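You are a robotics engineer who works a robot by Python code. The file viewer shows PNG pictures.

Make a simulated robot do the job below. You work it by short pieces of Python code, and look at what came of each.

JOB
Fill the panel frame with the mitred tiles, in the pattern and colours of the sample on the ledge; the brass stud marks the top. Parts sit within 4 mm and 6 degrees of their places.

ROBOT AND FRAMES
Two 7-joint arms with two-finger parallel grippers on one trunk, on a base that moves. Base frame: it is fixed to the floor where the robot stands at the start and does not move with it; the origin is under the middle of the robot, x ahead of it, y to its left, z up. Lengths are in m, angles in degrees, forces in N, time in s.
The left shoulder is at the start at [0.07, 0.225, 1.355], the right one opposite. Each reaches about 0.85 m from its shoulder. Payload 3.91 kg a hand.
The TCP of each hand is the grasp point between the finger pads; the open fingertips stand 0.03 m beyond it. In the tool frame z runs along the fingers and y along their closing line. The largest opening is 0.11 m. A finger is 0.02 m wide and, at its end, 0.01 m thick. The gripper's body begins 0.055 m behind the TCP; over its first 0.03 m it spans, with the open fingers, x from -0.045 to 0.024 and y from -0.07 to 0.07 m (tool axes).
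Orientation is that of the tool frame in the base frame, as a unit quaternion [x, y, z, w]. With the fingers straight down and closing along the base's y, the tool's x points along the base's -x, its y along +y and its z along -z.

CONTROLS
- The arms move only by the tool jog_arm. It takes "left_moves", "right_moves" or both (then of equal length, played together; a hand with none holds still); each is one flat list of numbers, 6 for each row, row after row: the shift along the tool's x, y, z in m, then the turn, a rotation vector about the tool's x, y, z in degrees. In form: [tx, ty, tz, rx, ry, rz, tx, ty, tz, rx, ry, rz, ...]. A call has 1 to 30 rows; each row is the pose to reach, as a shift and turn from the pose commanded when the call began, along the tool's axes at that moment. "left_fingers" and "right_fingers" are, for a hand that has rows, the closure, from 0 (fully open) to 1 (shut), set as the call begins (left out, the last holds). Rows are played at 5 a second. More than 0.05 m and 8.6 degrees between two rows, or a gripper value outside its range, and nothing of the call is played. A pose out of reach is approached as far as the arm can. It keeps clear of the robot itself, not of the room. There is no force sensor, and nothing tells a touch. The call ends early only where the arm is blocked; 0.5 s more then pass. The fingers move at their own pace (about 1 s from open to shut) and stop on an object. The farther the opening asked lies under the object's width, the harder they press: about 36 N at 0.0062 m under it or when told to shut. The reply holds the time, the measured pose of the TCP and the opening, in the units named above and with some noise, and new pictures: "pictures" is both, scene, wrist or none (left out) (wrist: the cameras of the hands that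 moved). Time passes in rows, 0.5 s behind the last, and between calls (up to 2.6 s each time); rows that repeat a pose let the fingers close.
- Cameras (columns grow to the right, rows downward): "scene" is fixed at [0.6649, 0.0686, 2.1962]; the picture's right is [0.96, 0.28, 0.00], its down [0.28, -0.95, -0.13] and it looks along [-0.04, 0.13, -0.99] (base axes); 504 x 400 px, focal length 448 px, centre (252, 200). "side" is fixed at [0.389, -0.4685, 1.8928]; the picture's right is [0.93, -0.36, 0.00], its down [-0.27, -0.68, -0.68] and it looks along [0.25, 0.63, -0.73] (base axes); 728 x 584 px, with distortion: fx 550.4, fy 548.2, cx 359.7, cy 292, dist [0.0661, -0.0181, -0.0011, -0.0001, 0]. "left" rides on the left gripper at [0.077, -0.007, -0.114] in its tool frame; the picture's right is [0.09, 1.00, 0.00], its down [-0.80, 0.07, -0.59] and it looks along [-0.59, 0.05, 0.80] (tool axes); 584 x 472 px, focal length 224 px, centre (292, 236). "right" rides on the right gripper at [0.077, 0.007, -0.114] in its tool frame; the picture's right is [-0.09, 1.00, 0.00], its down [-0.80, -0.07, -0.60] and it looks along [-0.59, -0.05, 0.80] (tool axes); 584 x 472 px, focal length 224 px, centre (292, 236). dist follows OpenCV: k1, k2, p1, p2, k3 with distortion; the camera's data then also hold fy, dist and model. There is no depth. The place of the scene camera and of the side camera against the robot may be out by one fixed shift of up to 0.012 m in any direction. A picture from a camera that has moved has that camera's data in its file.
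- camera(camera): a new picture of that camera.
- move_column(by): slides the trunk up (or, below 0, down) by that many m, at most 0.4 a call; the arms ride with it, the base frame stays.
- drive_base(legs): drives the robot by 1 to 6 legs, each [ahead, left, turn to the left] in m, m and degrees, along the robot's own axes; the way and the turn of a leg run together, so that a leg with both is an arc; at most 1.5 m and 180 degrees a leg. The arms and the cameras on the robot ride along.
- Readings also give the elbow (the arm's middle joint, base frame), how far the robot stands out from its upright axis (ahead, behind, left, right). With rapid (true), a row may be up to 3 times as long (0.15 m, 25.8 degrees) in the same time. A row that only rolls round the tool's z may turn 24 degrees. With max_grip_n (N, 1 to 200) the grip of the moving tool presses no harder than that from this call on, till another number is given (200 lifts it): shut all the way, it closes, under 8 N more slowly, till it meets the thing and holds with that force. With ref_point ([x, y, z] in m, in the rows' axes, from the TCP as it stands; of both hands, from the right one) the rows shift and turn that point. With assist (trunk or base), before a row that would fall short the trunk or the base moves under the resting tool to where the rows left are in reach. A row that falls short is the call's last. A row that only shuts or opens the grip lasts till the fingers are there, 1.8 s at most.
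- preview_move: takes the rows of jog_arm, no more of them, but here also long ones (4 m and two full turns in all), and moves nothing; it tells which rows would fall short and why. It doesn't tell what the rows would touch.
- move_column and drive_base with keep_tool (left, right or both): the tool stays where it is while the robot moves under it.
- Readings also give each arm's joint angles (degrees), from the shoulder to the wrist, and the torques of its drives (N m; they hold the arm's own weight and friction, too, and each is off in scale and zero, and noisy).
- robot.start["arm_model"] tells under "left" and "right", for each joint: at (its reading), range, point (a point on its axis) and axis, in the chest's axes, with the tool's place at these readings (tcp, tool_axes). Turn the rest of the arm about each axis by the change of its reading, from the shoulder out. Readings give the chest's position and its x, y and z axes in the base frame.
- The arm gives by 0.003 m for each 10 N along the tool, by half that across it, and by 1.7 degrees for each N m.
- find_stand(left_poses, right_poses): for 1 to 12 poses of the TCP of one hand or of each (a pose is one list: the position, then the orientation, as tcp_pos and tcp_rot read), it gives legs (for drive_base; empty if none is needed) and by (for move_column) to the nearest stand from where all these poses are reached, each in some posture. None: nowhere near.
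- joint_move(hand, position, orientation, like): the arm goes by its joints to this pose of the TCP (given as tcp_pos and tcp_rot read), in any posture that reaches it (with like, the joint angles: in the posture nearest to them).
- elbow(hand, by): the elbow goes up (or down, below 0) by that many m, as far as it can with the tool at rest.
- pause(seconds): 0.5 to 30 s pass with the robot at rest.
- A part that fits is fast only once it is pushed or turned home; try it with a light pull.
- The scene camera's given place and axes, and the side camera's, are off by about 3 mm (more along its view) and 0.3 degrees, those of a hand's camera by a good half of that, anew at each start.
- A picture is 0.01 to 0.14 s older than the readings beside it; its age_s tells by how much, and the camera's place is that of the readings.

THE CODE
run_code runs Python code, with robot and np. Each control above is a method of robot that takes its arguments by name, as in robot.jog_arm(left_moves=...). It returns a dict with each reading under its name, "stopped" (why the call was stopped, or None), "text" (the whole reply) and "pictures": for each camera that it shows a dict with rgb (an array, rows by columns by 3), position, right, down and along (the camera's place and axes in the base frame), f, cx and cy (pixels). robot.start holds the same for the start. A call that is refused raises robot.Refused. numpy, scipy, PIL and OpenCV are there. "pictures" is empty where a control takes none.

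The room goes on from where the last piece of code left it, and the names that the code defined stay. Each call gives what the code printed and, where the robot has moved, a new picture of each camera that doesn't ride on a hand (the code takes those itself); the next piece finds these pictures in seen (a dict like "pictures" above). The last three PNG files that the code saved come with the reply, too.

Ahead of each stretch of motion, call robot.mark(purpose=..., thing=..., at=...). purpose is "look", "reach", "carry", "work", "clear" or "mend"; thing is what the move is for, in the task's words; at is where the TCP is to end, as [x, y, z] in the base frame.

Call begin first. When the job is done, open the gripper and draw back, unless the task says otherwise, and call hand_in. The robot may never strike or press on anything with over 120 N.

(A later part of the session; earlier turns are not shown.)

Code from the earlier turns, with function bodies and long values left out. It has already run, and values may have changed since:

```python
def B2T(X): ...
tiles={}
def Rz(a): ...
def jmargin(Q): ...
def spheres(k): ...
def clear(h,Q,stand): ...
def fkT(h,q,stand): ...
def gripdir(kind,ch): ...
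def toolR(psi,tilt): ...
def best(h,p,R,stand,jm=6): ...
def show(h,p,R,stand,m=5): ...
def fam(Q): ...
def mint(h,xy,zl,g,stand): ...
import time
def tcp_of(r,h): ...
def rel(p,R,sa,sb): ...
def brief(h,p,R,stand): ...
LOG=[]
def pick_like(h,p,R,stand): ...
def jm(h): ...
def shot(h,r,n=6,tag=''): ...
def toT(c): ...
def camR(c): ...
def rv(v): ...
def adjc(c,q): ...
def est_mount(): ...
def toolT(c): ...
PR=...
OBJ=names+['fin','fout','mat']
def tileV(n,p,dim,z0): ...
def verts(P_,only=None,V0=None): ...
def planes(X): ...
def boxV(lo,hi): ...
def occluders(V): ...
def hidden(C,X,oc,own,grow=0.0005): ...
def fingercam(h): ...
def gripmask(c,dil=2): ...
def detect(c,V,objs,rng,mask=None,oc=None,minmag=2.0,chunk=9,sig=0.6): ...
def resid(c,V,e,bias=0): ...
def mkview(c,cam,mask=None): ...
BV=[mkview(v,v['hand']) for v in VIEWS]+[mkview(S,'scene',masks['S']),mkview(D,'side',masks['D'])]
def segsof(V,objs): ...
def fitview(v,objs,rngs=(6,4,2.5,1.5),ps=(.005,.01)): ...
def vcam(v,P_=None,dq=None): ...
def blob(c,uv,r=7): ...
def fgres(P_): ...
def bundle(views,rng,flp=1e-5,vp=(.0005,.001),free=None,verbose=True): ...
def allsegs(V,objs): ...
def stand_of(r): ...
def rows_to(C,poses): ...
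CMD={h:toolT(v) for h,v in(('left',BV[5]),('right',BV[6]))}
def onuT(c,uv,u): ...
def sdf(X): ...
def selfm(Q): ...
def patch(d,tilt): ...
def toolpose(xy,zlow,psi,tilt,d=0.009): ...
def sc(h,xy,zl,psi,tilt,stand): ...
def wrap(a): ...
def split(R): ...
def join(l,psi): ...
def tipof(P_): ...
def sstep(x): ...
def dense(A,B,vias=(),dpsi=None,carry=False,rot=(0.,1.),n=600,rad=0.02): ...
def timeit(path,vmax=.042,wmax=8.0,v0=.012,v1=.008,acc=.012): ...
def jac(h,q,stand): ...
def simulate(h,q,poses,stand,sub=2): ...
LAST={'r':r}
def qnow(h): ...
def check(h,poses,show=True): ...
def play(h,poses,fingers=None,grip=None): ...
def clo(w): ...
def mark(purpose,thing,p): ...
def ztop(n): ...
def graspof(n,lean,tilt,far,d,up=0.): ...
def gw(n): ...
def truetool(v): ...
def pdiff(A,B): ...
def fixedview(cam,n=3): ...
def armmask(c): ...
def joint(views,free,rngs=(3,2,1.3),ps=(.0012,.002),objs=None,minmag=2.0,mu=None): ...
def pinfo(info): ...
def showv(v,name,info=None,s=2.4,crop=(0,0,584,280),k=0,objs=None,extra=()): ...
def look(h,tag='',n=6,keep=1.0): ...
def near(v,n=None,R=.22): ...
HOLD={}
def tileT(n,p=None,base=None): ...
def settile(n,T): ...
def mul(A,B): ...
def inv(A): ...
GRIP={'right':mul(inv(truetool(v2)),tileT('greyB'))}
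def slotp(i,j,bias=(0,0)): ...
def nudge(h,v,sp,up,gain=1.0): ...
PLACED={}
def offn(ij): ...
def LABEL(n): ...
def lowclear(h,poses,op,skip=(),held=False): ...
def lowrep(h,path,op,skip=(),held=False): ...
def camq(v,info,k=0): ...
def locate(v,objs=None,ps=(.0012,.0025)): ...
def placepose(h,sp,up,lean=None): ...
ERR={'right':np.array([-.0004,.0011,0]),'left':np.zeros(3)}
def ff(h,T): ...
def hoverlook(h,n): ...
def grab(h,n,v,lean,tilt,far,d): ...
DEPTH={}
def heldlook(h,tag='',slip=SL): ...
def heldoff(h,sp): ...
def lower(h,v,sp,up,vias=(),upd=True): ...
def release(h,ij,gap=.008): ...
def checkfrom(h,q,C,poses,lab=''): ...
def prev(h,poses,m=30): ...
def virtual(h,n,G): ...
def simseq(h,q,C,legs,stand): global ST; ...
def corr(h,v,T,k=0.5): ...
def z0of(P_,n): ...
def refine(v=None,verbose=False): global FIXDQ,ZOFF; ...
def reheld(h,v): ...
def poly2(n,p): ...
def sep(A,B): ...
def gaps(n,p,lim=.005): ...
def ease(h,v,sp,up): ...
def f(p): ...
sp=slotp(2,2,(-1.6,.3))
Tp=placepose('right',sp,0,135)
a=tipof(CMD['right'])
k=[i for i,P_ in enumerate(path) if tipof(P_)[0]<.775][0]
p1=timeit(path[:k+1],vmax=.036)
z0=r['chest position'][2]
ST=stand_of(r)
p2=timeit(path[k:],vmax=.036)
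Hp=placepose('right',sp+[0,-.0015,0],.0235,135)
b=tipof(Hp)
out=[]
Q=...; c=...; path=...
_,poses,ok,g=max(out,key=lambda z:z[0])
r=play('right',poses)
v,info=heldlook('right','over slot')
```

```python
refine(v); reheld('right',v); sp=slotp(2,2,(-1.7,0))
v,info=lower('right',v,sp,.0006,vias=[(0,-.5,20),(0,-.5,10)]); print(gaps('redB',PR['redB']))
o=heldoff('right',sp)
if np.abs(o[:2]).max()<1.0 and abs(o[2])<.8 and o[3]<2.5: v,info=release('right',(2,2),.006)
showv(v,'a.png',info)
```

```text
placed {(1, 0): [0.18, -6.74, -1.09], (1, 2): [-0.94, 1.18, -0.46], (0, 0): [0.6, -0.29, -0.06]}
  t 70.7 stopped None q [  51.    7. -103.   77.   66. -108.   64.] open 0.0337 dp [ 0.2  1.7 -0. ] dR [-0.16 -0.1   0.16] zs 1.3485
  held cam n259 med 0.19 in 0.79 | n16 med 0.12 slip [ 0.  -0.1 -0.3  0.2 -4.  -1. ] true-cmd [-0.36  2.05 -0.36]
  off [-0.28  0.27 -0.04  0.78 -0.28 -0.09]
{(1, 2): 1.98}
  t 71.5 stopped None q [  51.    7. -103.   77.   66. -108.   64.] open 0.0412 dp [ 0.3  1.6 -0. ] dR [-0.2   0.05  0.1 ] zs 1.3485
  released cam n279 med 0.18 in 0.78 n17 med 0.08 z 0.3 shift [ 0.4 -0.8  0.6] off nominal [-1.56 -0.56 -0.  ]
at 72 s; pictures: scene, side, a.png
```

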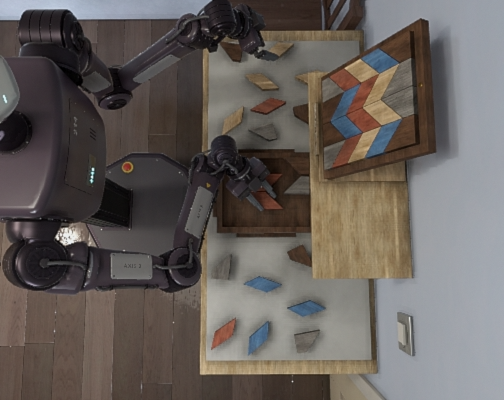

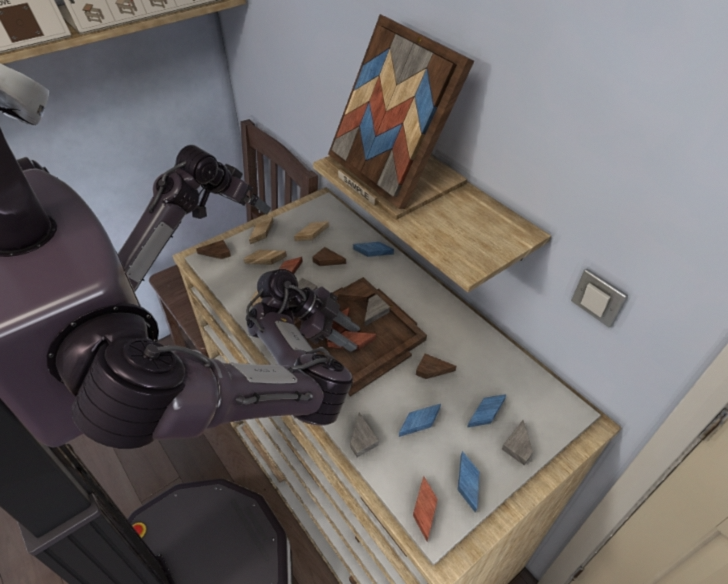

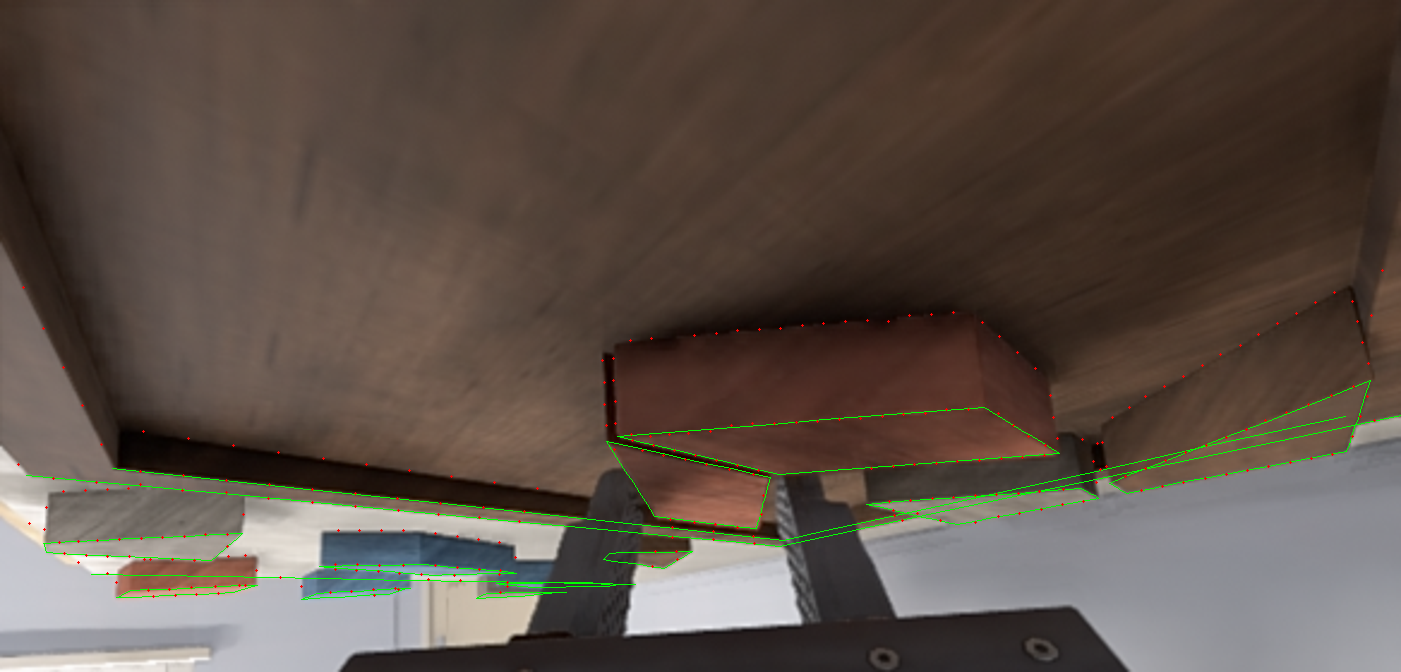

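```python
ZT=0.952   # fingertip height for crossing
def reachpath(h,C,H,dpsi=None,zt=None,vias=None):
    a=tipof(C); b=tipof(H); zt=zt or ZT; d=b-a; L=np.hypot(*d[:2]); u=d/max(L,1e-6); vs=[]
    if a[2]<zt-.004: vs.append(np.r_[a[:2]+u[:2]*.002,zt])
    if vias is not None: vs+=[np.array(x,float) for x in vias]
    elif b[2]<zt-.004 and L>.06: vs.append(np.r_[b[:2]-u[:2]*.03,min(zt,b[2]+.012)])
    return dense(C,H,vs,dpsi=dpsi,rot=(max(0,zt-a[2])*.9,.012),rad=.012)
def carrypath(h,C,Hp,dpsi=None,vias=None,lift=.036):
    a=tipof(C); b=tipof(Hp); d=b-a; u=d/np.hypot(*d[:2]); z=max(a[2]+lift,b[2]+.003)
    vs=[np.r_[a[:2]+u[:2]*.002,z]]+([np.array(x,float) for x in vias] if vias is not None else [np.r_[b[:2]-u[:2]*.02,max(z,b[2]+.004)]])
    return dense(C,Hp,vs,dpsi=dpsi,carry=True,rot=(lift*.85,.006),rad=.010)
def armgap(h,Q):
    o='left' if h=='right' else 'right'; C,r_=spheres(fkT(h,Q,ST)); C2,r2=spheres(fkT(o,qnow(o),ST))
    return (np.linalg.norm(C[...,:,None,:]-C2,axis=-1)-r_[:,None]-r2).min()
def options(h,n,ij,leans,tilts,d=.006,fars=(False,True),show=6,usepv=True):
    out=[]; keepH,keepG=dict(HOLD),dict(GRIP); sp=slotp(*ij); psi0=split(CMD[h][1])[1]
    for lean in leans:
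      for tilt in tilts:
        for far in fars:
            H=graspof(n,lean,tilt,far,d,up=d+.011); G=graspof(n,lean,tilt,far,d); d0=wrap(split(H[1])[1]-psi0)
            for dp in [d0]+([d0-2*np.pi*np.sign(d0)] if abs(d0)>2.0 else []):
                p1=timeit(reachpath(h,CMD[h],H,dp)); Q1,E1=simulate(h,qnow(h),p1+[G],ST)
                if E1.max()>.002: continue
                virtual(h,n,G)
                for pl in([0] if tiles[n]['kind']=='T' else [0,1]):
                    g=np.degrees(sp[2]+gripdir(tiles[n]['kind'],tiles[n]['ch']))+180*pl; Hp=placepose(h,sp,.0235,g); Tp=placepose(h,sp,.007,g)
                    if tilt>12 and split(Hp[1])[0][0]>0: continue
                    e0=wrap(split(Hp[1])[1]-split(G[1])[1])
                    for ep in [e0]+([e0-2*np.pi*np.sign(e0)] if abs(e0)>2.4 else []):
                        p2=timeit(carrypath(h,G,Hp,ep)); Q2,E2=simulate(h,Q1[-1],p2+[Tp],ST)
                        if E2.max()>.002: continue
                        Q=np.vstack([Q1,Q2]); c=clear(h,Q,ST).min(); je=min(jmargin(Q1[-2:]).min(),jmargin(Q2[-2:]).min()); sm=selfm(Q[3:]).min()
                        cost=len(p1)+len(p2)+.15*tilt+max(0,.022-c)*2000+max(0,12-je)*1.2+max(0,-sm)*.6+max(0,5-jmargin(Q[3:]).min())
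                        out.append(dict(cost=cost,lean=lean,tilt=tilt,far=far,dp=dp,g=g,ep=ep,clr=c,je=je,sm=sm,rows=(len(p1),len(p2)),q=(Q1[-1],Q2[-1]),poses=p1+[G]+p2+[Tp],d=d))
    HOLD.clear();HOLD.update(keepH);GRIP.clear();GRIP.update(keepG); out.sort(key=lambda o:o['cost'])
    for i,o in enumerate(out[:show]):
        o['pv']=prev(h,o['poses']) if usepv else ''
        print(i,'cost %.0f lean %d tilt %d far %d turn %d,%d clr %d je %d self %d'%(o['cost'],o['lean'],o['tilt'],o['far'],np.degrees(o['dp']),np.degrees(o['ep']),o['clr']*1000,o['je'],o['sm']),o['rows'],np.round(o['q'][0]).astype(int),np.round(o['q'][1]).astype(int),o['pv'][:90])
    return out
t0=time.time(); oR=options('right','brownD',(3,0),[295],[30,35,40,45],.007); print(time.time()-t0)
oL=options('left','greyA',(2,0),[197],[24,28,32],.007)
```

```text
1.7844200134277344
0 cost 24 lean 197 tilt 28 far 0 turn -2,-16 clr 34 je 17 self 5 (10, 10) [  8  19 -31 103   9 -81  42] [ 34  -6 -42  66   3 -75  40] left hand would fall short: row 14, 15, 16, 17, 18, 19, 20, 21, 22 (row 14: the arm would 
1 cost 25 lean 197 tilt 32 far 0 turn -2,-16 clr 48 je 19 self 8 (10, 10) [  9  24 -37 104  13 -79  44] [ 33  -3 -46  69   6 -72  41] left hand would fall short: row 11, 14, 15, 16, 17, 18, 19, 20, 21, 22 (row 11: the arm wo
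2 cost 27 lean 197 tilt 24 far 0 turn -2,-16 clr 20 je 14 self 2 (10, 10) [  7  14 -26 102   6 -85  39] [ 35  -8 -38  64   1 -77  38] left hand would fall short: row 13, 14, 15, 16, 17, 18, 19, 20, 21, 22 (row 13: the arm wo
3 cost 41 lean 197 tilt 28 far 1 turn -182,-16 clr 25 je 16 self 9 (27, 10) [ 21  26 -33  98 -60 -76 -68] [ 49   1 -55  60 -46 -65 -83] left hand would fall short: row 19, 20, 21, 22, 23, 24, 25, 26, 27, 28, 29, 30 (row 19: th
4 cost 42 lean 197 tilt 32 far 1 turn -182,-16 clr 32 je 24 self 9 (27, 10) [ 25  33 -44 101 -53 -74 -65] [ 50   3 -61  64 -43 -64 -80] left hand would fall short: row 19, 20, 21, 22, 23, 24, 25, 26, 27, 28, 29, 30 (row 19: th
5 cost 56 lean 197 tilt 32 far 1 turn 177,-16 clr 32 je 2 self 9 (26, 10) [  2 -15 -16  99  65 -57 142] [ 27 -21 -31  62  47 -61 169] left hand would fall short: row 19, 20, 21, 22, 23, 24, 25, 26, 27, 28, 29, 30 (row 19: th
at 72 s; pictures: scene, side
```

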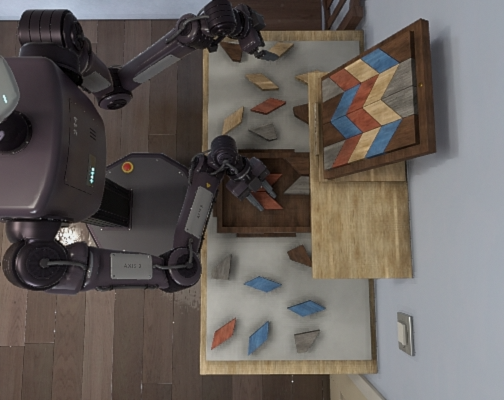

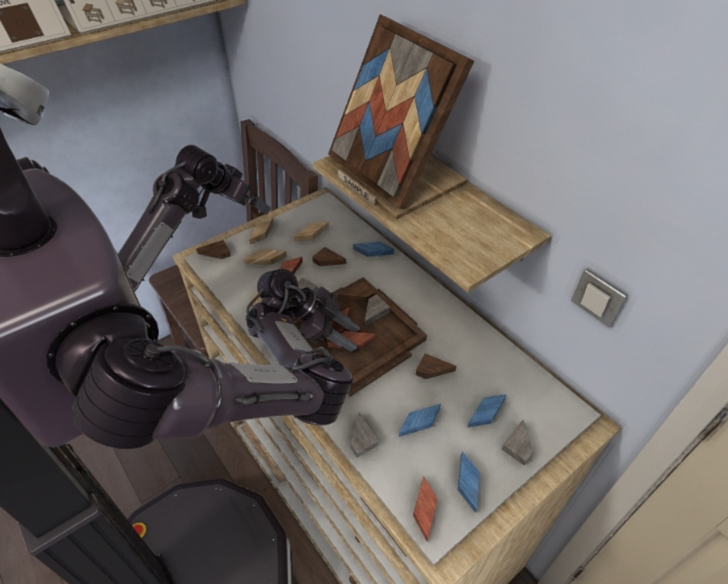

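```python
def dense2(A,B,vias=(),dpsi=None,rot=(0.,1.),n=600,rad=0.02):
    "like dense, but the lean swings round on the robot's side"
    base=dense(A,B,vias,dpsi,False,rot,n,rad); X=np.array([tipof(P_) for P_ in base]); ss=np.r_[0,np.cumsum(np.linalg.norm(np.diff(X,axis=0),axis=1))]; L=ss[-1]
    la,pa=split(A[1]); lb,pb=split(B[1]); d=wrap(pb-pa)
    if dpsi is not None: d+=2*np.pi*np.round((dpsi-d)/(2*np.pi))
    w=np.clip((ss-rot[0])/(L-rot[1]-rot[0]),0,1); w=.5*w+.5*sstep(w); aa,ab=np.arctan2(la[1],la[0])%(2*np.pi),np.arctan2(lb[1],lb[0])%(2*np.pi); out=[]
    for x,t in zip(X,w):
        an=aa+t*(ab-aa); m=(1-t)*np.linalg.norm(la)+t*np.linalg.norm(lb); R=join(m*np.array([np.cos(an),np.sin(an)]),pa+d*t); out.append((x-.0298*R[:,2],R))
    return out
for tilt in(30,35,40,45):
  for far in(False,True):
    H=graspof('brownD',295,tilt,far,.007,up=.018); G=graspof('brownD',295,tilt,far,.007); a=tipof(CMD['right']); b=tipof(H)
    path=dense2(CMD['right'],H,[np.r_[a[:2],.95],[.74,-.08,.95],b+[-.01,.0,.008]],rot=(.03,.005),rad=.012); p1=timeit(path)
    print(tilt,far,end=' '); Q=checkfrom('right',qnow('right'),None,p1+[G]); 
    b_=best('right',*G,ST,2)
    if b_ is not None: Qf,cf=b_; m=Qf[:,5]<-25; print('    family',np.round(Qf[m][::max(1,m.sum()//4)]).astype(int).tolist(),np.round(cf[m][::max(1,m.sum()//4)]*1000))
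    print('   ',prev('right',p1+[G])[:150])
```

```text
30 False  26 rows; end [  49.   -3.   37.   36.  -36. -104.  -98.] err 0.0767 clr min 5 end 29 jm 3 self 0
    family [[58, 7, 32, 15, -58, -93, -76], [49, -3, 37, 37, -34, -104, -99], [46, -5, 30, 43, -7, -105, -122], [47, -5, 22, 41, 21, -104, -146], [54, -4, 18, 30, 47, -102, -169]] [30. 29. 31.  9. -7.]
    every row is in reach
30 True  20 rows; end [  49.   -3.   37.   36.  -36. -104.   82.] err 0.0456 clr min 6 end 29 jm 2 self 13
    family [[58, 7, 32, 15, -58, -93, 104], [49, -3, 36, 38, -32, -104, 79], [46, -5, 28, 44, -2, -105, 53], [49, -5, 20, 39, 28, -104, 28], [59, -3, 21, 21, 55, -97, 3]] [ 30.  29.  27.   4. -12.]
    right hand would fall short: row 20 (row 20: joint 7 at its end (1 is at the shoulder); short by 0.019 m and 0.0 degrees; another posture of the arm r
35 False  26 rows; end [  76.    8. -141.   15.  -46.   79.   10.] err 0.0001 clr min -35 end -12 jm 3 self 5
    family [[58, 6, 38, 14, -46, -96, -89], [51, -1, 39, 32, -26, -104, -108], [50, -4, 33, 37, -4, -105, -127], [51, -3, 27, 34, 19, -104, -146], [57, -2, 24, 23, 40, -101, -164]] [41. 41. 36. 14. -2.]
    every row is in reach
35 True  21 rows; end [  51.   -2.   38.   34.  -21. -104.   68.] err 0.0463 clr min 19 end 41 jm 2 self 15
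    family [[58, 6, 38, 14, -46, -96, 91], [51, -2, 38, 33, -23, -104, 70], [50, -4, 32, 37, 1, -105, 49], [52, -3, 26, 32, 26, -104, 28]] [41. 41. 31.  8.]
    right hand would fall short: row 20, 21 (row 20: joint 4, 7 at its end (1 is at the shoulder); short by 0.009 m and 1.0 degrees; another posture of th
40 False  26 rows; end [  72.    9. -143.   10.  -31.   86.   21.] err 0.0001 clr min -20 end 12 jm 3 self 6
    family [[60, 7, 40, 10, -31, -97, -104], [55, 1, 40, 24, -17, -103, -116], [54, 0, 37, 27, -3, -104, -129], [55, -1, 33, 25, 12, -103, -141], [59, 1, 31, 18, 26, -101, -154]] [52. 52. 46. 30. 16.]
    every row is in reach
40 True  21 rows; end [ 52.  12.  24.  18. -83. -72. 157.] err 0.2517 clr min -62 end 44 jm 1 self 14
    family [[60, 7, 40, 10, -31, -97, 76], [55, 1, 40, 24, -17, -103, 64], [54, -1, 36, 27, 0, -104, 49], [56, 0, 32, 24, 17, -103, 35]] [55. 56. 43. 25.]
    right hand would fall short: row 19, 20, 21 (row 19: joint 7 at its end (1 is at the shoulder); short by 0.007 m and 2.0 degrees; another posture of t
45 False  26 rows; end [  69.   14. -142.   11.   12.   90.   58.] err 0.0044 clr min 0 end 40 jm 2 self 6
    right hand would fall short: row 26 (row 26: the arm is stretched; short by 0.006 m and 0.0 degrees; the last pose is in reach with the trunk moved by
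45 True  22 rows; end [  70.    8. -134.    8.  -68.   86.  165.] err 0.0527 clr min -3 end 17 jm 2 self 16
    right hand would fall short: row 19, 20, 21, 22 (row 19: joint 7 at its end (1 is at the shoulder); short by 0.004 m and 2.0 degrees; the last pose is
at 72 s; pictures: scene, side
```

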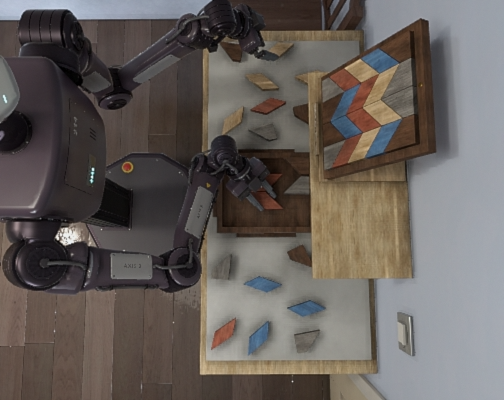

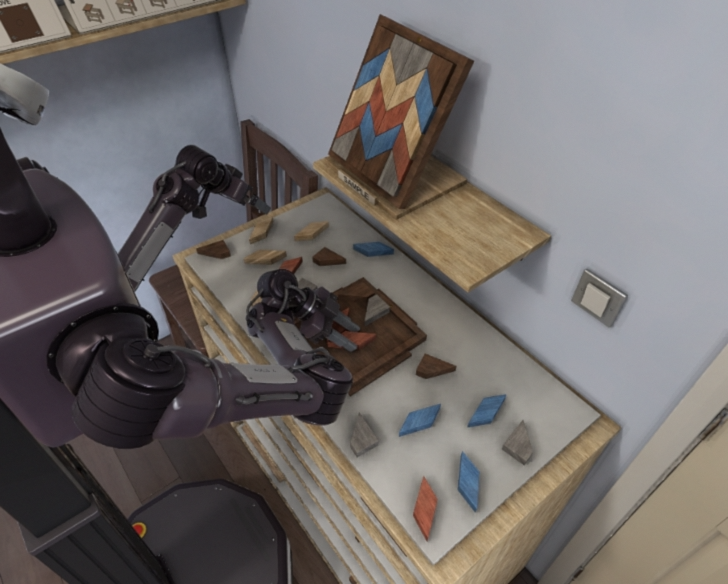

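```python
res_=[]
for tilt in(30,34):
  H=graspof('brownD',295,tilt,False,.007,up=.018); G=graspof('brownD',295,tilt,False,.007); b=tipof(H)
  for pu,pv_ in((.78,-.14),(.80,-.17),(.76,-.16),(.82,-.14)):
    for lean in(190,215,240):
      for pt in(tilt,22):
        R=toolR(np.radians(lean),np.radians(pt)); Pk=(np.array([pu,pv_,.95])-.0298*R[:,2],R); a=tipof(CMD['right'])
        p1=timeit(dense2(CMD['right'],Pk,[np.r_[a[:2],.95]],rot=(.03,.005),rad=.012)); Q1,E1=simulate('right',qnow('right'),p1,ST)
        p2=timeit(dense2(Pk,H,[],rot=(0,0))); Q2,E2=simulate('right',Q1[-1],p2+[G],ST); c=clear('right',np.vstack([Q1,Q2]),ST).min()
        res_.append((c if max(E1.max(),E2.max())<.002 else -1,tilt,pu,pv_,lean,pt,np.round(Q1[-1]).astype(int),np.round(Q2[-1]).astype(int),len(p1),len(p2),int(selfm(Q2).min())))
for x in sorted(res_,key=lambda z:-z[0])[:10]: print(x)
```

```text
(np.float64(0.023149557241745437), 34, 0.82, -0.14, 240, 34, array([ 42,   2,  39,  51, -80, -79, -13]), array([ 60,   8,  34,   9, -50, -92, -85]), 18, 11, 3)
(np.float64(0.023021476592215824), 34, 0.82, -0.14, 215, 34, array([ 27,  -8,  32,  77, -53, -77, -12]), array([ 59,   7,  36,  12, -49, -95, -86]), 15, 14, -4)
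(np.float64(0.023009094415570357), 34, 0.8, -0.17, 240, 34, array([ 44,  -4,  57,  56, -80, -94, -23]), array([ 58,   7,  36,  12, -49, -95, -86]), 18, 11, -6)
(np.float64(0.02294224876840025), 34, 0.8, -0.17, 215, 34, array([ 28,  -9,  41,  80, -59, -81, -13]), array([ 58,   7,  36,  13, -49, -95, -86]), 15, 14, -7)
(np.float64(0.022892164619684845), 34, 0.78, -0.14, 240, 34, array([  43,  -13,   63,   66,  -81, -101,  -27]), array([ 58,   6,  37,  14, -49, -96, -86]), 18, 11, -10)
(np.float64(0.022802499064782385), 34, 0.78, -0.14, 215, 34, array([ 23, -15,  39,  87, -58, -82, -14]), array([ 57,   6,  37,  15, -48, -96, -87]), 15, 14, -6)
(np.float64(0.022763720666964922), 34, 0.76, -0.16, 215, 34, array([ 25, -17,  47,  89, -65, -86, -15]), array([ 57,   6,  37,  16, -48, -97, -87]), 15, 14, -6)
(np.float64(0.022678589382469687), 34, 0.82, -0.14, 190, 34, array([ 15,  -4,  11,  89, -17, -71,  -4]), array([ 57,   6,  38,  16, -48, -97, -87]), 12, 17, 0)
(np.float64(0.022571881299779946), 34, 0.8, -0.17, 190, 34, array([ 13,  -6,  18,  93, -22, -73,  -7]), array([ 57,   5,  38,  17, -47, -98, -88]), 12, 17, 0)
(np.float64(0.022380410357920592), 34, 0.78, -0.14, 190, 34, array([  8,  -7,  13,  98, -17, -73,  -7]), array([ 56,   4,  39,  19, -46, -99, -89]), 12, 17, 0)
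at 72 s; pictures: none, as the robot has not moved
```

```python
tilt=34; H=graspof('brownD',295,tilt,False,.007,up=.018); G=graspof('brownD',295,tilt,False,.007); HD,GD=H,G
R=toolR(np.radians(215),np.radians(tilt)); Pk=(np.array([.81,-.15,.95])-.0298*R[:,2],R); a=tipof(CMD['right'])
path=dense2(CMD['right'],Pk,[np.r_[a[:2],.95]],rot=(.03,.005),rad=.012); p1=timeit(path); Q,c,ok=check('right',p1); g=lowrep('right',path[60:],.065)
assert ok and c.min()>.03 and g>.004
mark('reach','brown end tile',H[0]); r=play('right',p1,clo(.065))
p2=timeit(dense2(Pk,H,[],rot=(0,0))); Q,c,ok=check('right',p2+[G]); print(np.round(c*1000)); print(np.round(Q[::2]))
oL=options('left','greyA',(2,0),[197],[28,32],.007,fars=(False,))
vs,vd=fixedview('scene'),fixedview('side')
info=joint([vs,vd],{m:(.001,.001,.015) for m in PLACED.values()},rngs=(1.5,1.2)); print(pinfo(info),{ij:offn(ij).tolist() for ij in PLACED})
```

```text
right 15 rows; sim end [ 27.  -9.  36.  79. -55. -79. -12.] err 0.0001 clr min 51 end 67 jm 4 self 0 | every row is in reach
  low gap 13.6 mm to redB at 0%
  t 75.1 stopped None q [ 27.  -9.  35.  79. -57. -78. -10.] open 0.0649 dp [-0.1  1.1 -1. ] dR [ 0.04  0.07 -0.31] zs 1.3489
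right 15 rows; sim end [ 58.   7.  36.  12. -49. -95. -86.] err 0.0001 clr min 23 end 38 jm 3 self -6 | every row is in reach
[68. 68. 66. 63. 59. 55. 50. 45. 40. 35. 30. 27. 24. 23. 39.]
[[ 28.  -9.  37.  78. -59. -79. -12.]
 [ 34.  -9.  44.  71. -68. -84. -17.]
 [ 42.  -7.  53.  58. -77. -93. -25.]
 [ 48.  -3.  56.  44. -80. -99. -35.]
 [ 53.   3.  50.  29. -75. -99. -48.]
 [ 57.   7.  43.  18. -65. -98. -66.]
 [ 59.   7.  39.  14. -58. -98. -77.]
 [ 58.   7.  36.  12. -49. -95. -86.]]
0 cost 24 lean 197 tilt 28 far 0 turn -2,-16 clr 34 je 17 self 5 (10, 10) [  8  19 -31 103   9 -81  42] [ 34  -6 -42  66   3 -75  40] every row is in reach
1 cost 25 lean 197 tilt 32 far 0 turn -2,-16 clr 48 je 19 self 8 (10, 10) [  9  24 -37 104  13 -79  44] [ 33  -3 -46  69   6 -72  41] every row is in reach
greyB n12 med0.11 sd[ 0.52  0.46 11.65] redC n9 med0.06 sd[ 0.65  0.39 10.65] brownC n12 med0.12 sd[ 0.8   0.65 13.76] redB n18 med0.18 sd[0.58 0.46 9.82] {(1, 0): [-0.26, -6.49, -1.07], (1, 2): [-0.68, 1.53, -0.55], (0, 0): [0.5, -0.38, -0.06], (2, 2): [-0.66, -1.05, 0.28]}
at 75 s; pictures: scene, side
```

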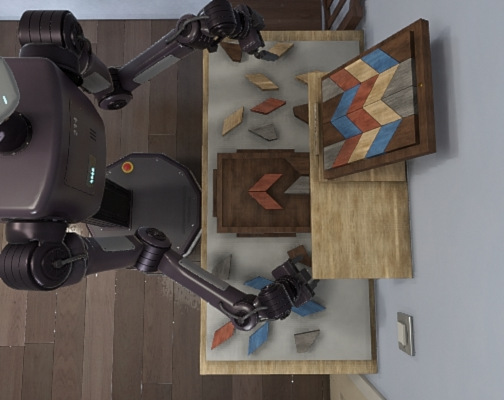

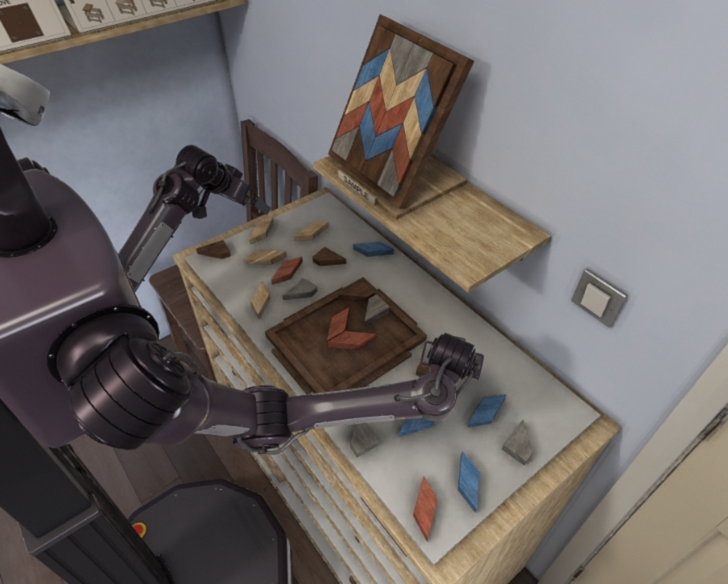

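```python
def reach(h,n,o,path=None,minclr=.02):
    d=o['d']; H=graspof(n,o['lean'],o['tilt'],o['far'],d,up=d+.011); op=gw(n)+(.016 if tiles[n]['kind']=='T' else .02)
    path=path or reachpath(h,CMD[h],ff(h,H),o['dp']); poses=timeit(path); Q,c,ok=check(h,poses); g=lowrep(h,path[72:],op); ag=armgap(h,Q)
    g2=lowclear(h,[graspof(n,o['lean'],o['tilt'],o['far'],d)],op,(n,))[0]; print('  arm gap %.3f'%ag,'at grasp %.1f mm to %s'%(g2[0]*1000,g2[1]))
    assert ok and c.min()>minclr and g>.004 and ag>.015 and g2[0]>.003,'path'
    mark('reach',LABEL(n),H[0]); play(h,poses,clo(op)); v,info,good=hoverlook(h,n)
    if not good: showv(v,'a.png',info); raise RuntimeError('tile not as expected')
    return v,info
o=oL[0]; v,info=reach('left','greyA',o); showv(v,'a.png',info)
```

```text
left 10 rows; sim end [  8.  19. -30. 105.   9. -84.  41.] err 0.0002 clr min 96 end 96 jm 24 self 8 | every row is in reach
  low gap 11.0 mm to greyA at 100%
  arm gap 0.246 at grasp 12.8 mm to redA
  t 77.4 stopped None q [  8.  19. -31. 106.   9. -85.  41.] open 0.065 dp [-0.6  1.   1.5] dR [0.27 0.07 0.14] zs 1.3488
  hover cam n356 med 0.16 in 0.78 cam n356 med 0.12 in 0.87 greyA n48 med 0.15 moved [ 0.5 -0.2  3.8] true-cmd (array([-0.12, -0.11,  1.16]), array([0.28, 0.14, 0.18]))
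at 77 s; pictures: scene, side, a.png
```

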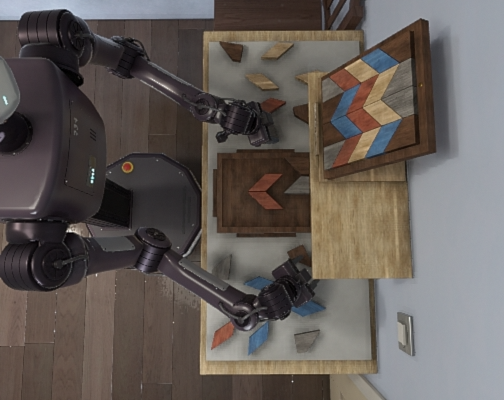

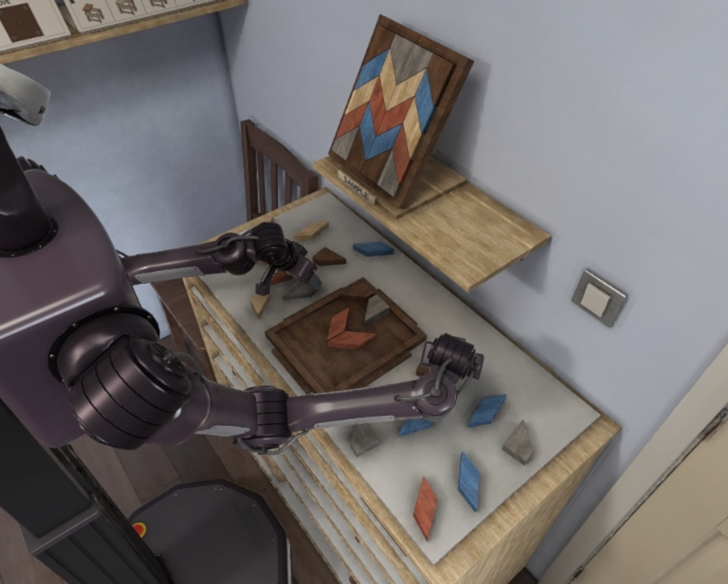

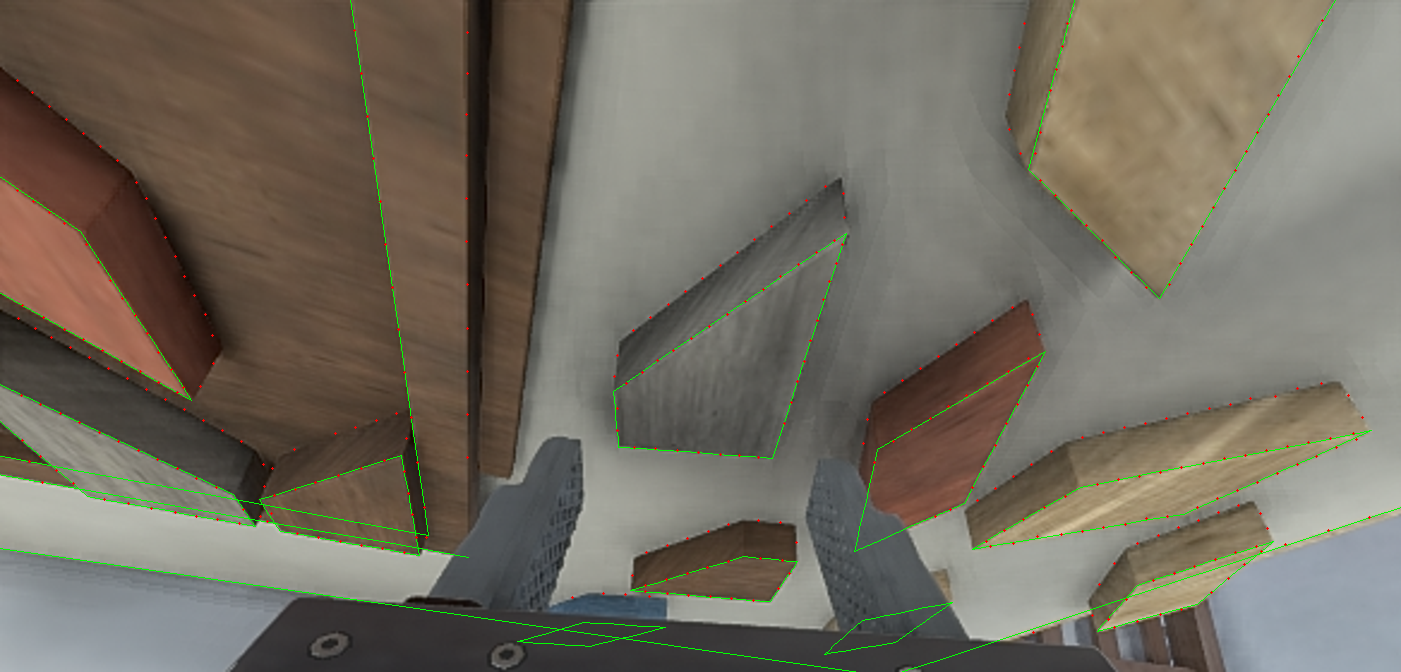

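```python
refine(v)
v,info=grab('left','greyA',v,o['lean'],o['tilt'],o['far'],.0068)
def carry(h,sp,o,final=None,path=None,minclr=.02,up=.0235,vias=None,lift=.036):
    n=HOLD[h]; Hp=placepose(h,sp,up,o['g']); Tp=placepose(h,sp if final is None else final,.007,o['g'])
    path=path or carrypath(h,CMD[h],ff(h,Hp),o['ep'],vias,lift); poses=timeit(path); Q,c,ok=check(h,poses); g=lowrep(h,path[36:],gw(n),(n,),True); ag=armgap(h,Q); t=prev(h,poses+[Tp]); print('  arm gap %.3f'%ag,t[:200])
    assert ok and c.min()>minclr and g>.003 and ag>.015 and t=='every row is in reach','path'
    mark('carry',LABEL(n),Tp[0]); play(h,poses); v,info=heldlook(h,'over slot'); print('  off',heldoff(h,sp),gaps(n,PR[n],.004))
    if not info['ok']: showv(v,'a.png',info); raise RuntimeError('held tile not as expected')
    return v,info
ERR['left']=np.array([0,0,.0005])
v,info=carry('left',slotp(2,0,(-1,-9)),o); refine(v); reheld('left',v); showv(v,'a.png',info); print(gaps('greyA',PR['greyA']),DEPTH)
```

```text
placed {(1, 0): [-0.49, -6.49, -1.21], (1, 2): [-1.06, 1.26, -0.4], (0, 0): [0.26, 0.05, 0.06], (2, 2): [-0.68, -1.06, 0.28]}
  t 78.2 stopped None q [  7.  19. -30. 104.   9. -82.  41.] open 0.065 dp [0.1 1.3 1.7] dR [-0.01  0.17  0.04] zs 1.3488
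  at cam n327 med 0.10 in 0.87 n50 med 0.14 moved [ 0.   0.1 -1.4] true-G (array([0.45, 0.32, 1.05]), array([-0.31,  0.18,  0.02]))
  t 79.9 stopped None q [  7.  19. -30. 104.   9. -82.  41.] open 0.0486 dp [-0.1  1.9  1.6] dR [-0.01 -0.08  0.06] zs 1.3488
  closed greyA n45 med0.10 sd[0.13 0.09 2.27 0.1  2.41 2.39] in tool [ 7.3  0.2 35.1] depth 6.0
left 10 rows; sim end [ 34.  -7. -42.  67.   4. -77.  39.] err 0.0002 clr min 33 end 33 jm 15 self 6 | every row is in reach
  low gap 3.8 mm to greyB at 100%
  arm gap 0.069 every row is in reach
  t 82.4 stopped None q [ 34.  -7. -42.  69.   5. -78.  38.] open 0.0486 dp [-1.1  1.1  2.1] dR [ 0.02 -0.18 -0.09] zs 1.3482
  held cam n296 med 0.11 in 0.83 | n45 med 0.07 slip [-0.2  0.  -1.5  0.1 -3.4  0.5] true-cmd [-1.61  0.25  1.98]
  off [-1.62  0.14 -0.16 25.11 -0.39 -0.23] {'top': 3.72, (1, 0): 3.41}
  placed {(1, 0): [-0.31, -6.46, -1.14], (1, 2): [-1.03, 1.23, -0.46], (0, 0): [0.42, 0.15, 0.1], (2, 2): [-1.35, -0.48, 0.18]}
{'top': 3.75, (1, 0): 3.32} {'right': np.float64(0.01185081272926003), 'left': np.float64(0.006016206579255612)}
at 82 s; pictures: scene, side, a.png
```

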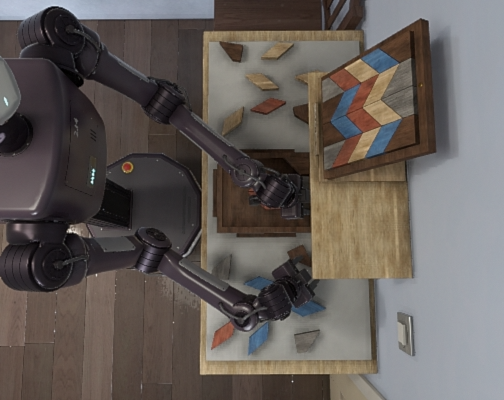

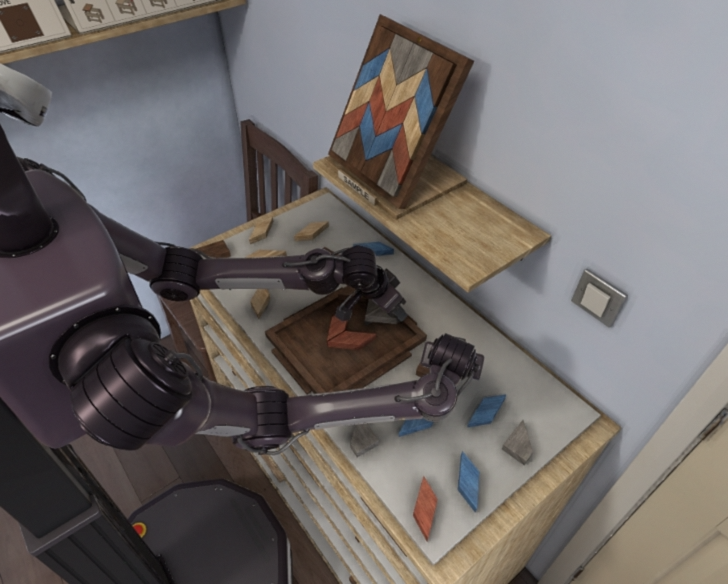

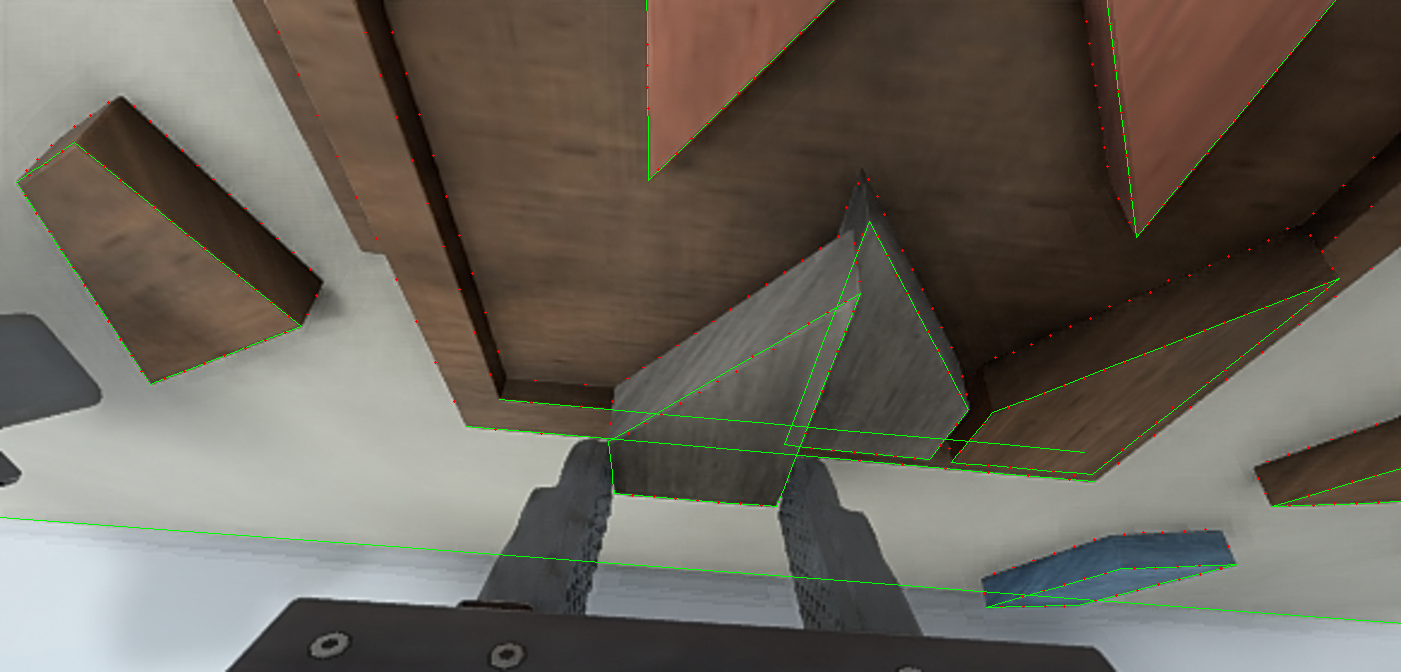

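```python
ERR['left']=np.array([-.0008,.0002,.0014])
sp=slotp(2,0,(0,1.4)); mark('work','grey end tile',placepose('left',sp,.009)[0])
PR['greyB'][:3]=slotp(1,0,(-.2,.4))
for w in BV: w['objs']=[x for x in w.get('objs',OBJ) if x!='greyB']
v,info=lower('left',v,sp,.0092,vias=[(-1,-10.4,9.8)])
info=joint([v],{'greyB':(.001,.001,.02),'brownC':(.0005,.0005,.005)},rngs=(2.5,1.3),objs=[x for x in OBJ if x!='greyA']); print(pinfo(info),{ij:offn(ij).tolist() for ij in PLACED},gaps('greyA',PR['greyA']),gaps('greyB',PR['greyB'])); showv(v,'a.png',info)
```

```text
t 84.1 stopped None q [ 34.  -6. -41.  67.   5. -76.  38.] open 0.0486 dp [ 1.1 -0.8  0.9] dR [0.22 0.08 0.18] zs 1.3482
  held cam n292 med 0.12 in 0.80 | n45 med 0.08 slip [ 0.  -0.  -0.3 -0.   0.5  0.6] true-cmd [-0.2  -0.94  1.6 ]
  off [ 0.89 -0.87  0.28  8.92  0.34  0.29]
greyB n25 med0.14 sd[0.14 0.13 1.86] brownC n59 med0.24 sd[0.1  0.12 2.72] {(1, 0): [-0.45, -0.08, 0.15], (1, 2): [-1.03, 1.23, -0.46], (0, 0): [0.63, 0.38, 0.34], (2, 2): [-1.35, -0.48, 0.18]} {'top': 0.23, (1, 0): 0.38} {'top': 1.62, (0, 0): 1.42}
at 84 s; pictures: scene, side, a.png
```

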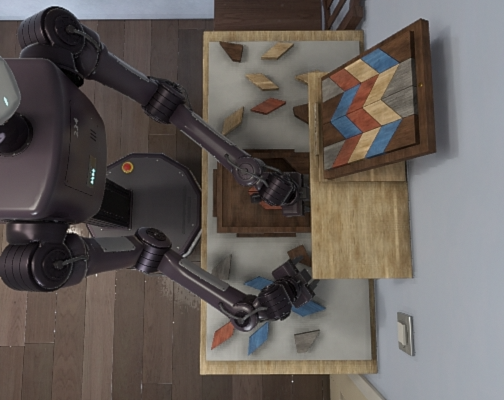

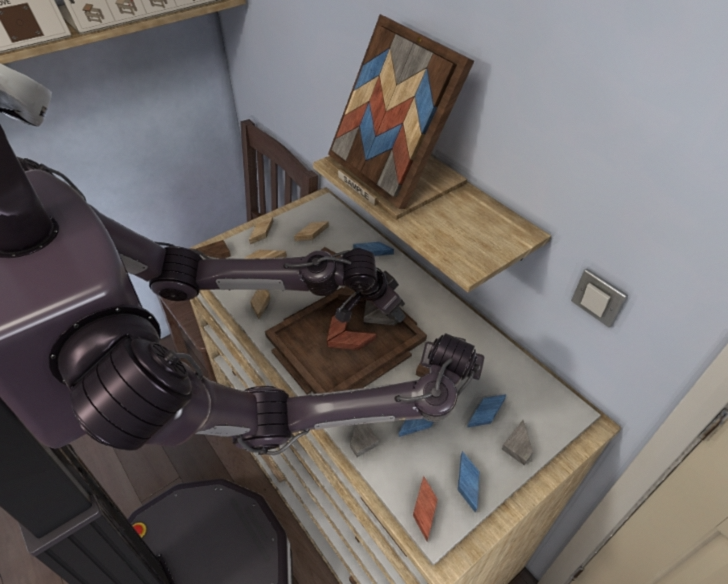

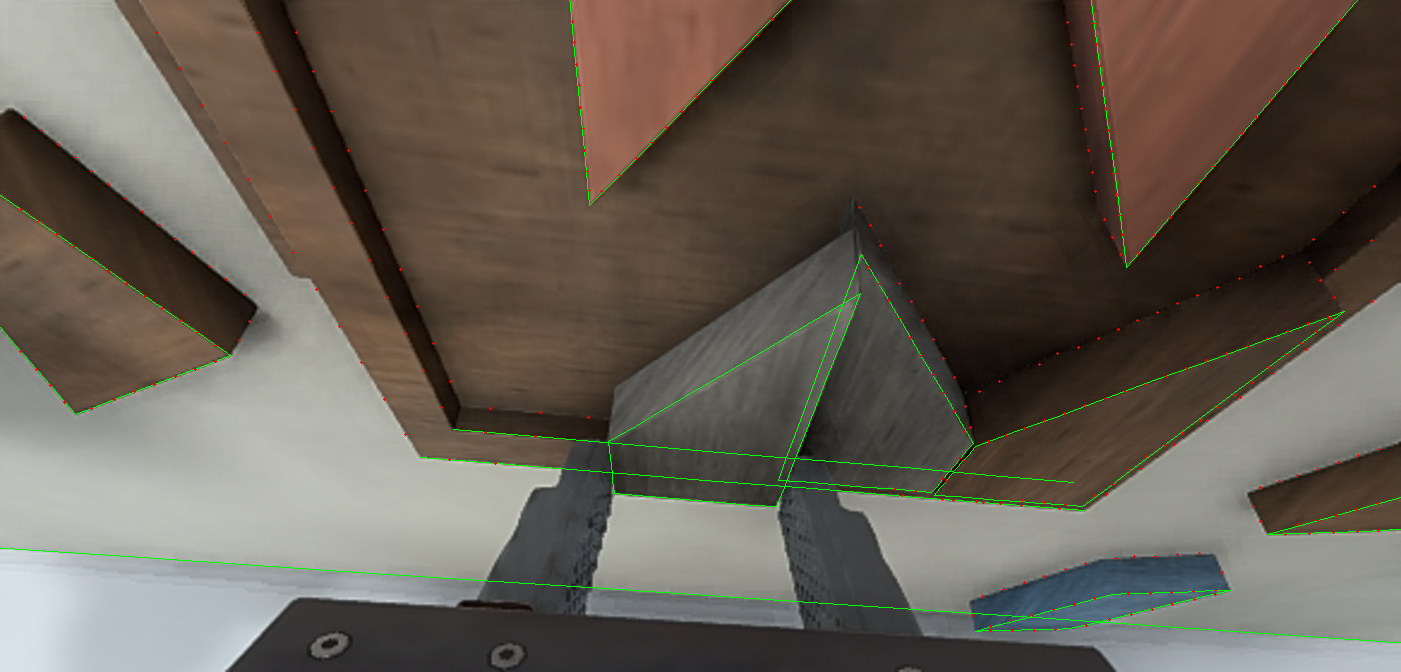

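```python
v,info=ease('left',v,sp,.0088)
g=gaps('greyA',PR['greyA']); o_=heldoff('left',sp)
if g['top']>.45 and o_[3]>7.8:
    v,info=release('left',(2,0),.005)
    info=joint([v],{m:(.0007,.0007,.01) for m in('greyA','greyB','brownC')},rngs=(2.5,1.3)); print(pinfo(info),{ij:offn(ij).tolist() for ij in PLACED})
showv(v,'a.png',info)
```

```text
t 85.4 stopped None q [ 33.  -6. -41.  68.   4. -76.  38.] open 0.0486 dp [ 1.6 -0.5  3.1] dR [-0.09 -0.12 -0.15] zs 1.3482
  held cam n285 med 0.12 in 0.80 | n44 med 0.09 slip [ 0.  -0.  -0.2 -0.   0.5  0.7] true-cmd [ 0.25 -0.27  2.5 ]
  off [ 0.52  0.43 -0.42  9.73 -0.24 -0.08] {'top': 0.53, (1, 0): -1.5}
  t 86.2 stopped None q [ 33.  -6. -41.  68.   4. -76.  38.] open 0.0544 dp [ 1.8 -0.6  3.1] dR [ 0.08  0.08 -0.23] zs 1.3482
  released cam n331 med 0.14 in 0.77 n46 med 0.19 z 0.2 shift [-0.1 -0.5  5.7] off nominal [ 0.44  1.3  -0.09]
greyA n48 med0.16 sd[0.07 0.06 1.39] greyB n36 med0.18 sd[0.09 0.08 1.79] brownC n58 med0.38 sd[0.1  0.15 3.45] {(1, 0): [-1.32, 0.44, -0.1], (1, 2): [-1.03, 1.23, -0.46], (0, 0): [0.42, 0.71, 0.28], (2, 2): [-1.35, -0.48, 0.18], (2, 0): [0.37, 1.35, -0.22]}
at 86 s; pictures: scene, side, a.png
```

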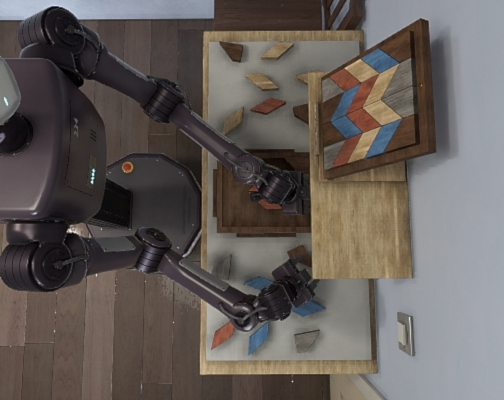

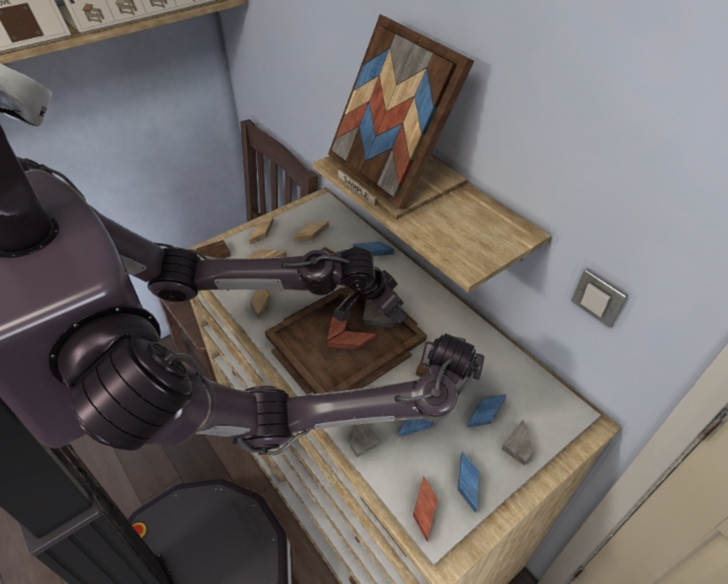

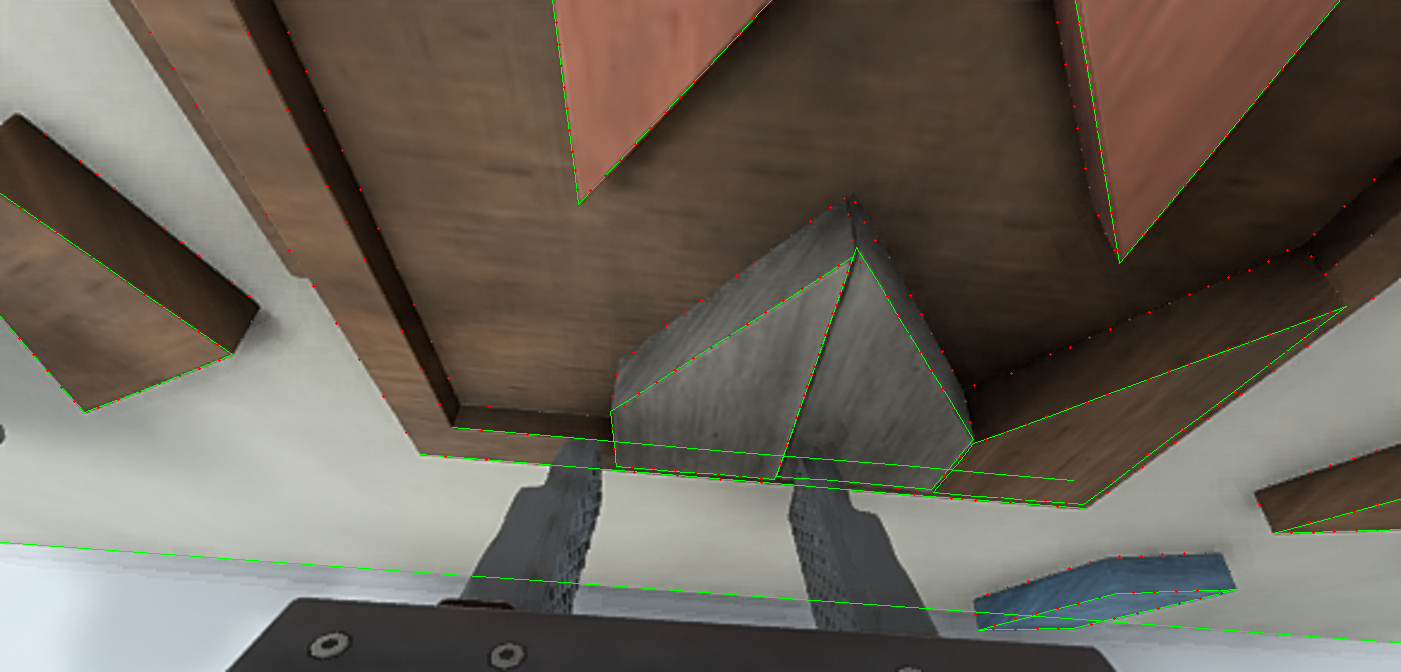

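```python
refine(v)
for ij,n in(((1,1),'mapleD'),((2,1),'mapleB')): print(ij,gaps(n,slotp(*ij)))
for n,leans in(('mapleD',[194]),('mapleA',[222])): print(n); oo=options('left',n,(1,1),leans,[10,15,20,25],.0055,show=4); globals()['o_'+n]=oo
```

```text
placed {(1, 0): [-1.4, 0.4, -0.28], (1, 2): [-0.97, 1.25, -0.47], (0, 0): [0.4, 0.3, -0.01], (2, 2): [-1.44, -0.35, 0.25], (2, 0): [0.4, 1.39, -0.2]}
(1, 1) {(1, 0): -0.59, (1, 2): 2.12, (0, 0): 2.16, (2, 2): 2.98, (2, 0): 0.88}
(2, 1) {(1, 0): 1.66, (1, 2): 3.36, (2, 2): 2.01, (2, 0): 2.21}
mapleD
0 cost 46 lean 194 tilt 25 far 0 turn 15,29 clr 13 je 15 self 5 (13, 13) [ 25  10   3  73 -10 -73  21] [ 36  -2 -55  70  22 -97  73] every row is in reach
1 cost 66 lean 194 tilt 20 far 0 turn 15,29 clr 3 je 15 self 2 (13, 13) [ 28   8   5  68 -10 -78  19] [ 34  -4 -48  70  20 -97  70] every row is in reach
2 cost 90 lean 194 tilt 15 far 0 turn 15,29 clr -8 je 14 self -1 (13, 13) [ 32   8   6  64 -10 -82  18] [ 33  -6 -42  70  18 -98  68] every row is in reach
3 cost 94 lean 194 tilt 25 far 1 turn -164,29 clr -2 je 14 self -3 (25, 13) [ 46  37 -43  64 -56 -45 -83] [ 41  -7 -37  60 -64 -97 -37] every row is in reach
mapleA
0 cost 32 lean 222 tilt 20 far 0 turn 41,3 clr 34 je 15 self 0 (15, 14) [ 11  12  10  89   4 -85  28] [ 34  -4 -48  71  18 -97  72] every row is in reach
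1 cost 33 lean 222 tilt 25 far 0 turn 41,3 clr 34 je 15 self 2 (15, 14) [  8  15   6  92   6 -81  30] [ 36  -2 -54  71  19 -97  75] every row is in reach
2 cost 34 lean 222 tilt 15 far 0 turn 41,3 clr 32 je 14 self -4 (15, 14) [ 14  11  12  86   3 -89  25] [ 32  -6 -42  70  16 -98  69] every row is in reach
3 cost 37 lean 222 tilt 10 far 0 turn 41,3 clr 21 je 14 self -7 (15, 14) [ 18  10  15  82   2 -93  24] [ 32  -8 -36  69  15 -98  66] every row is in reach
at 86 s; pictures: scene, side
```

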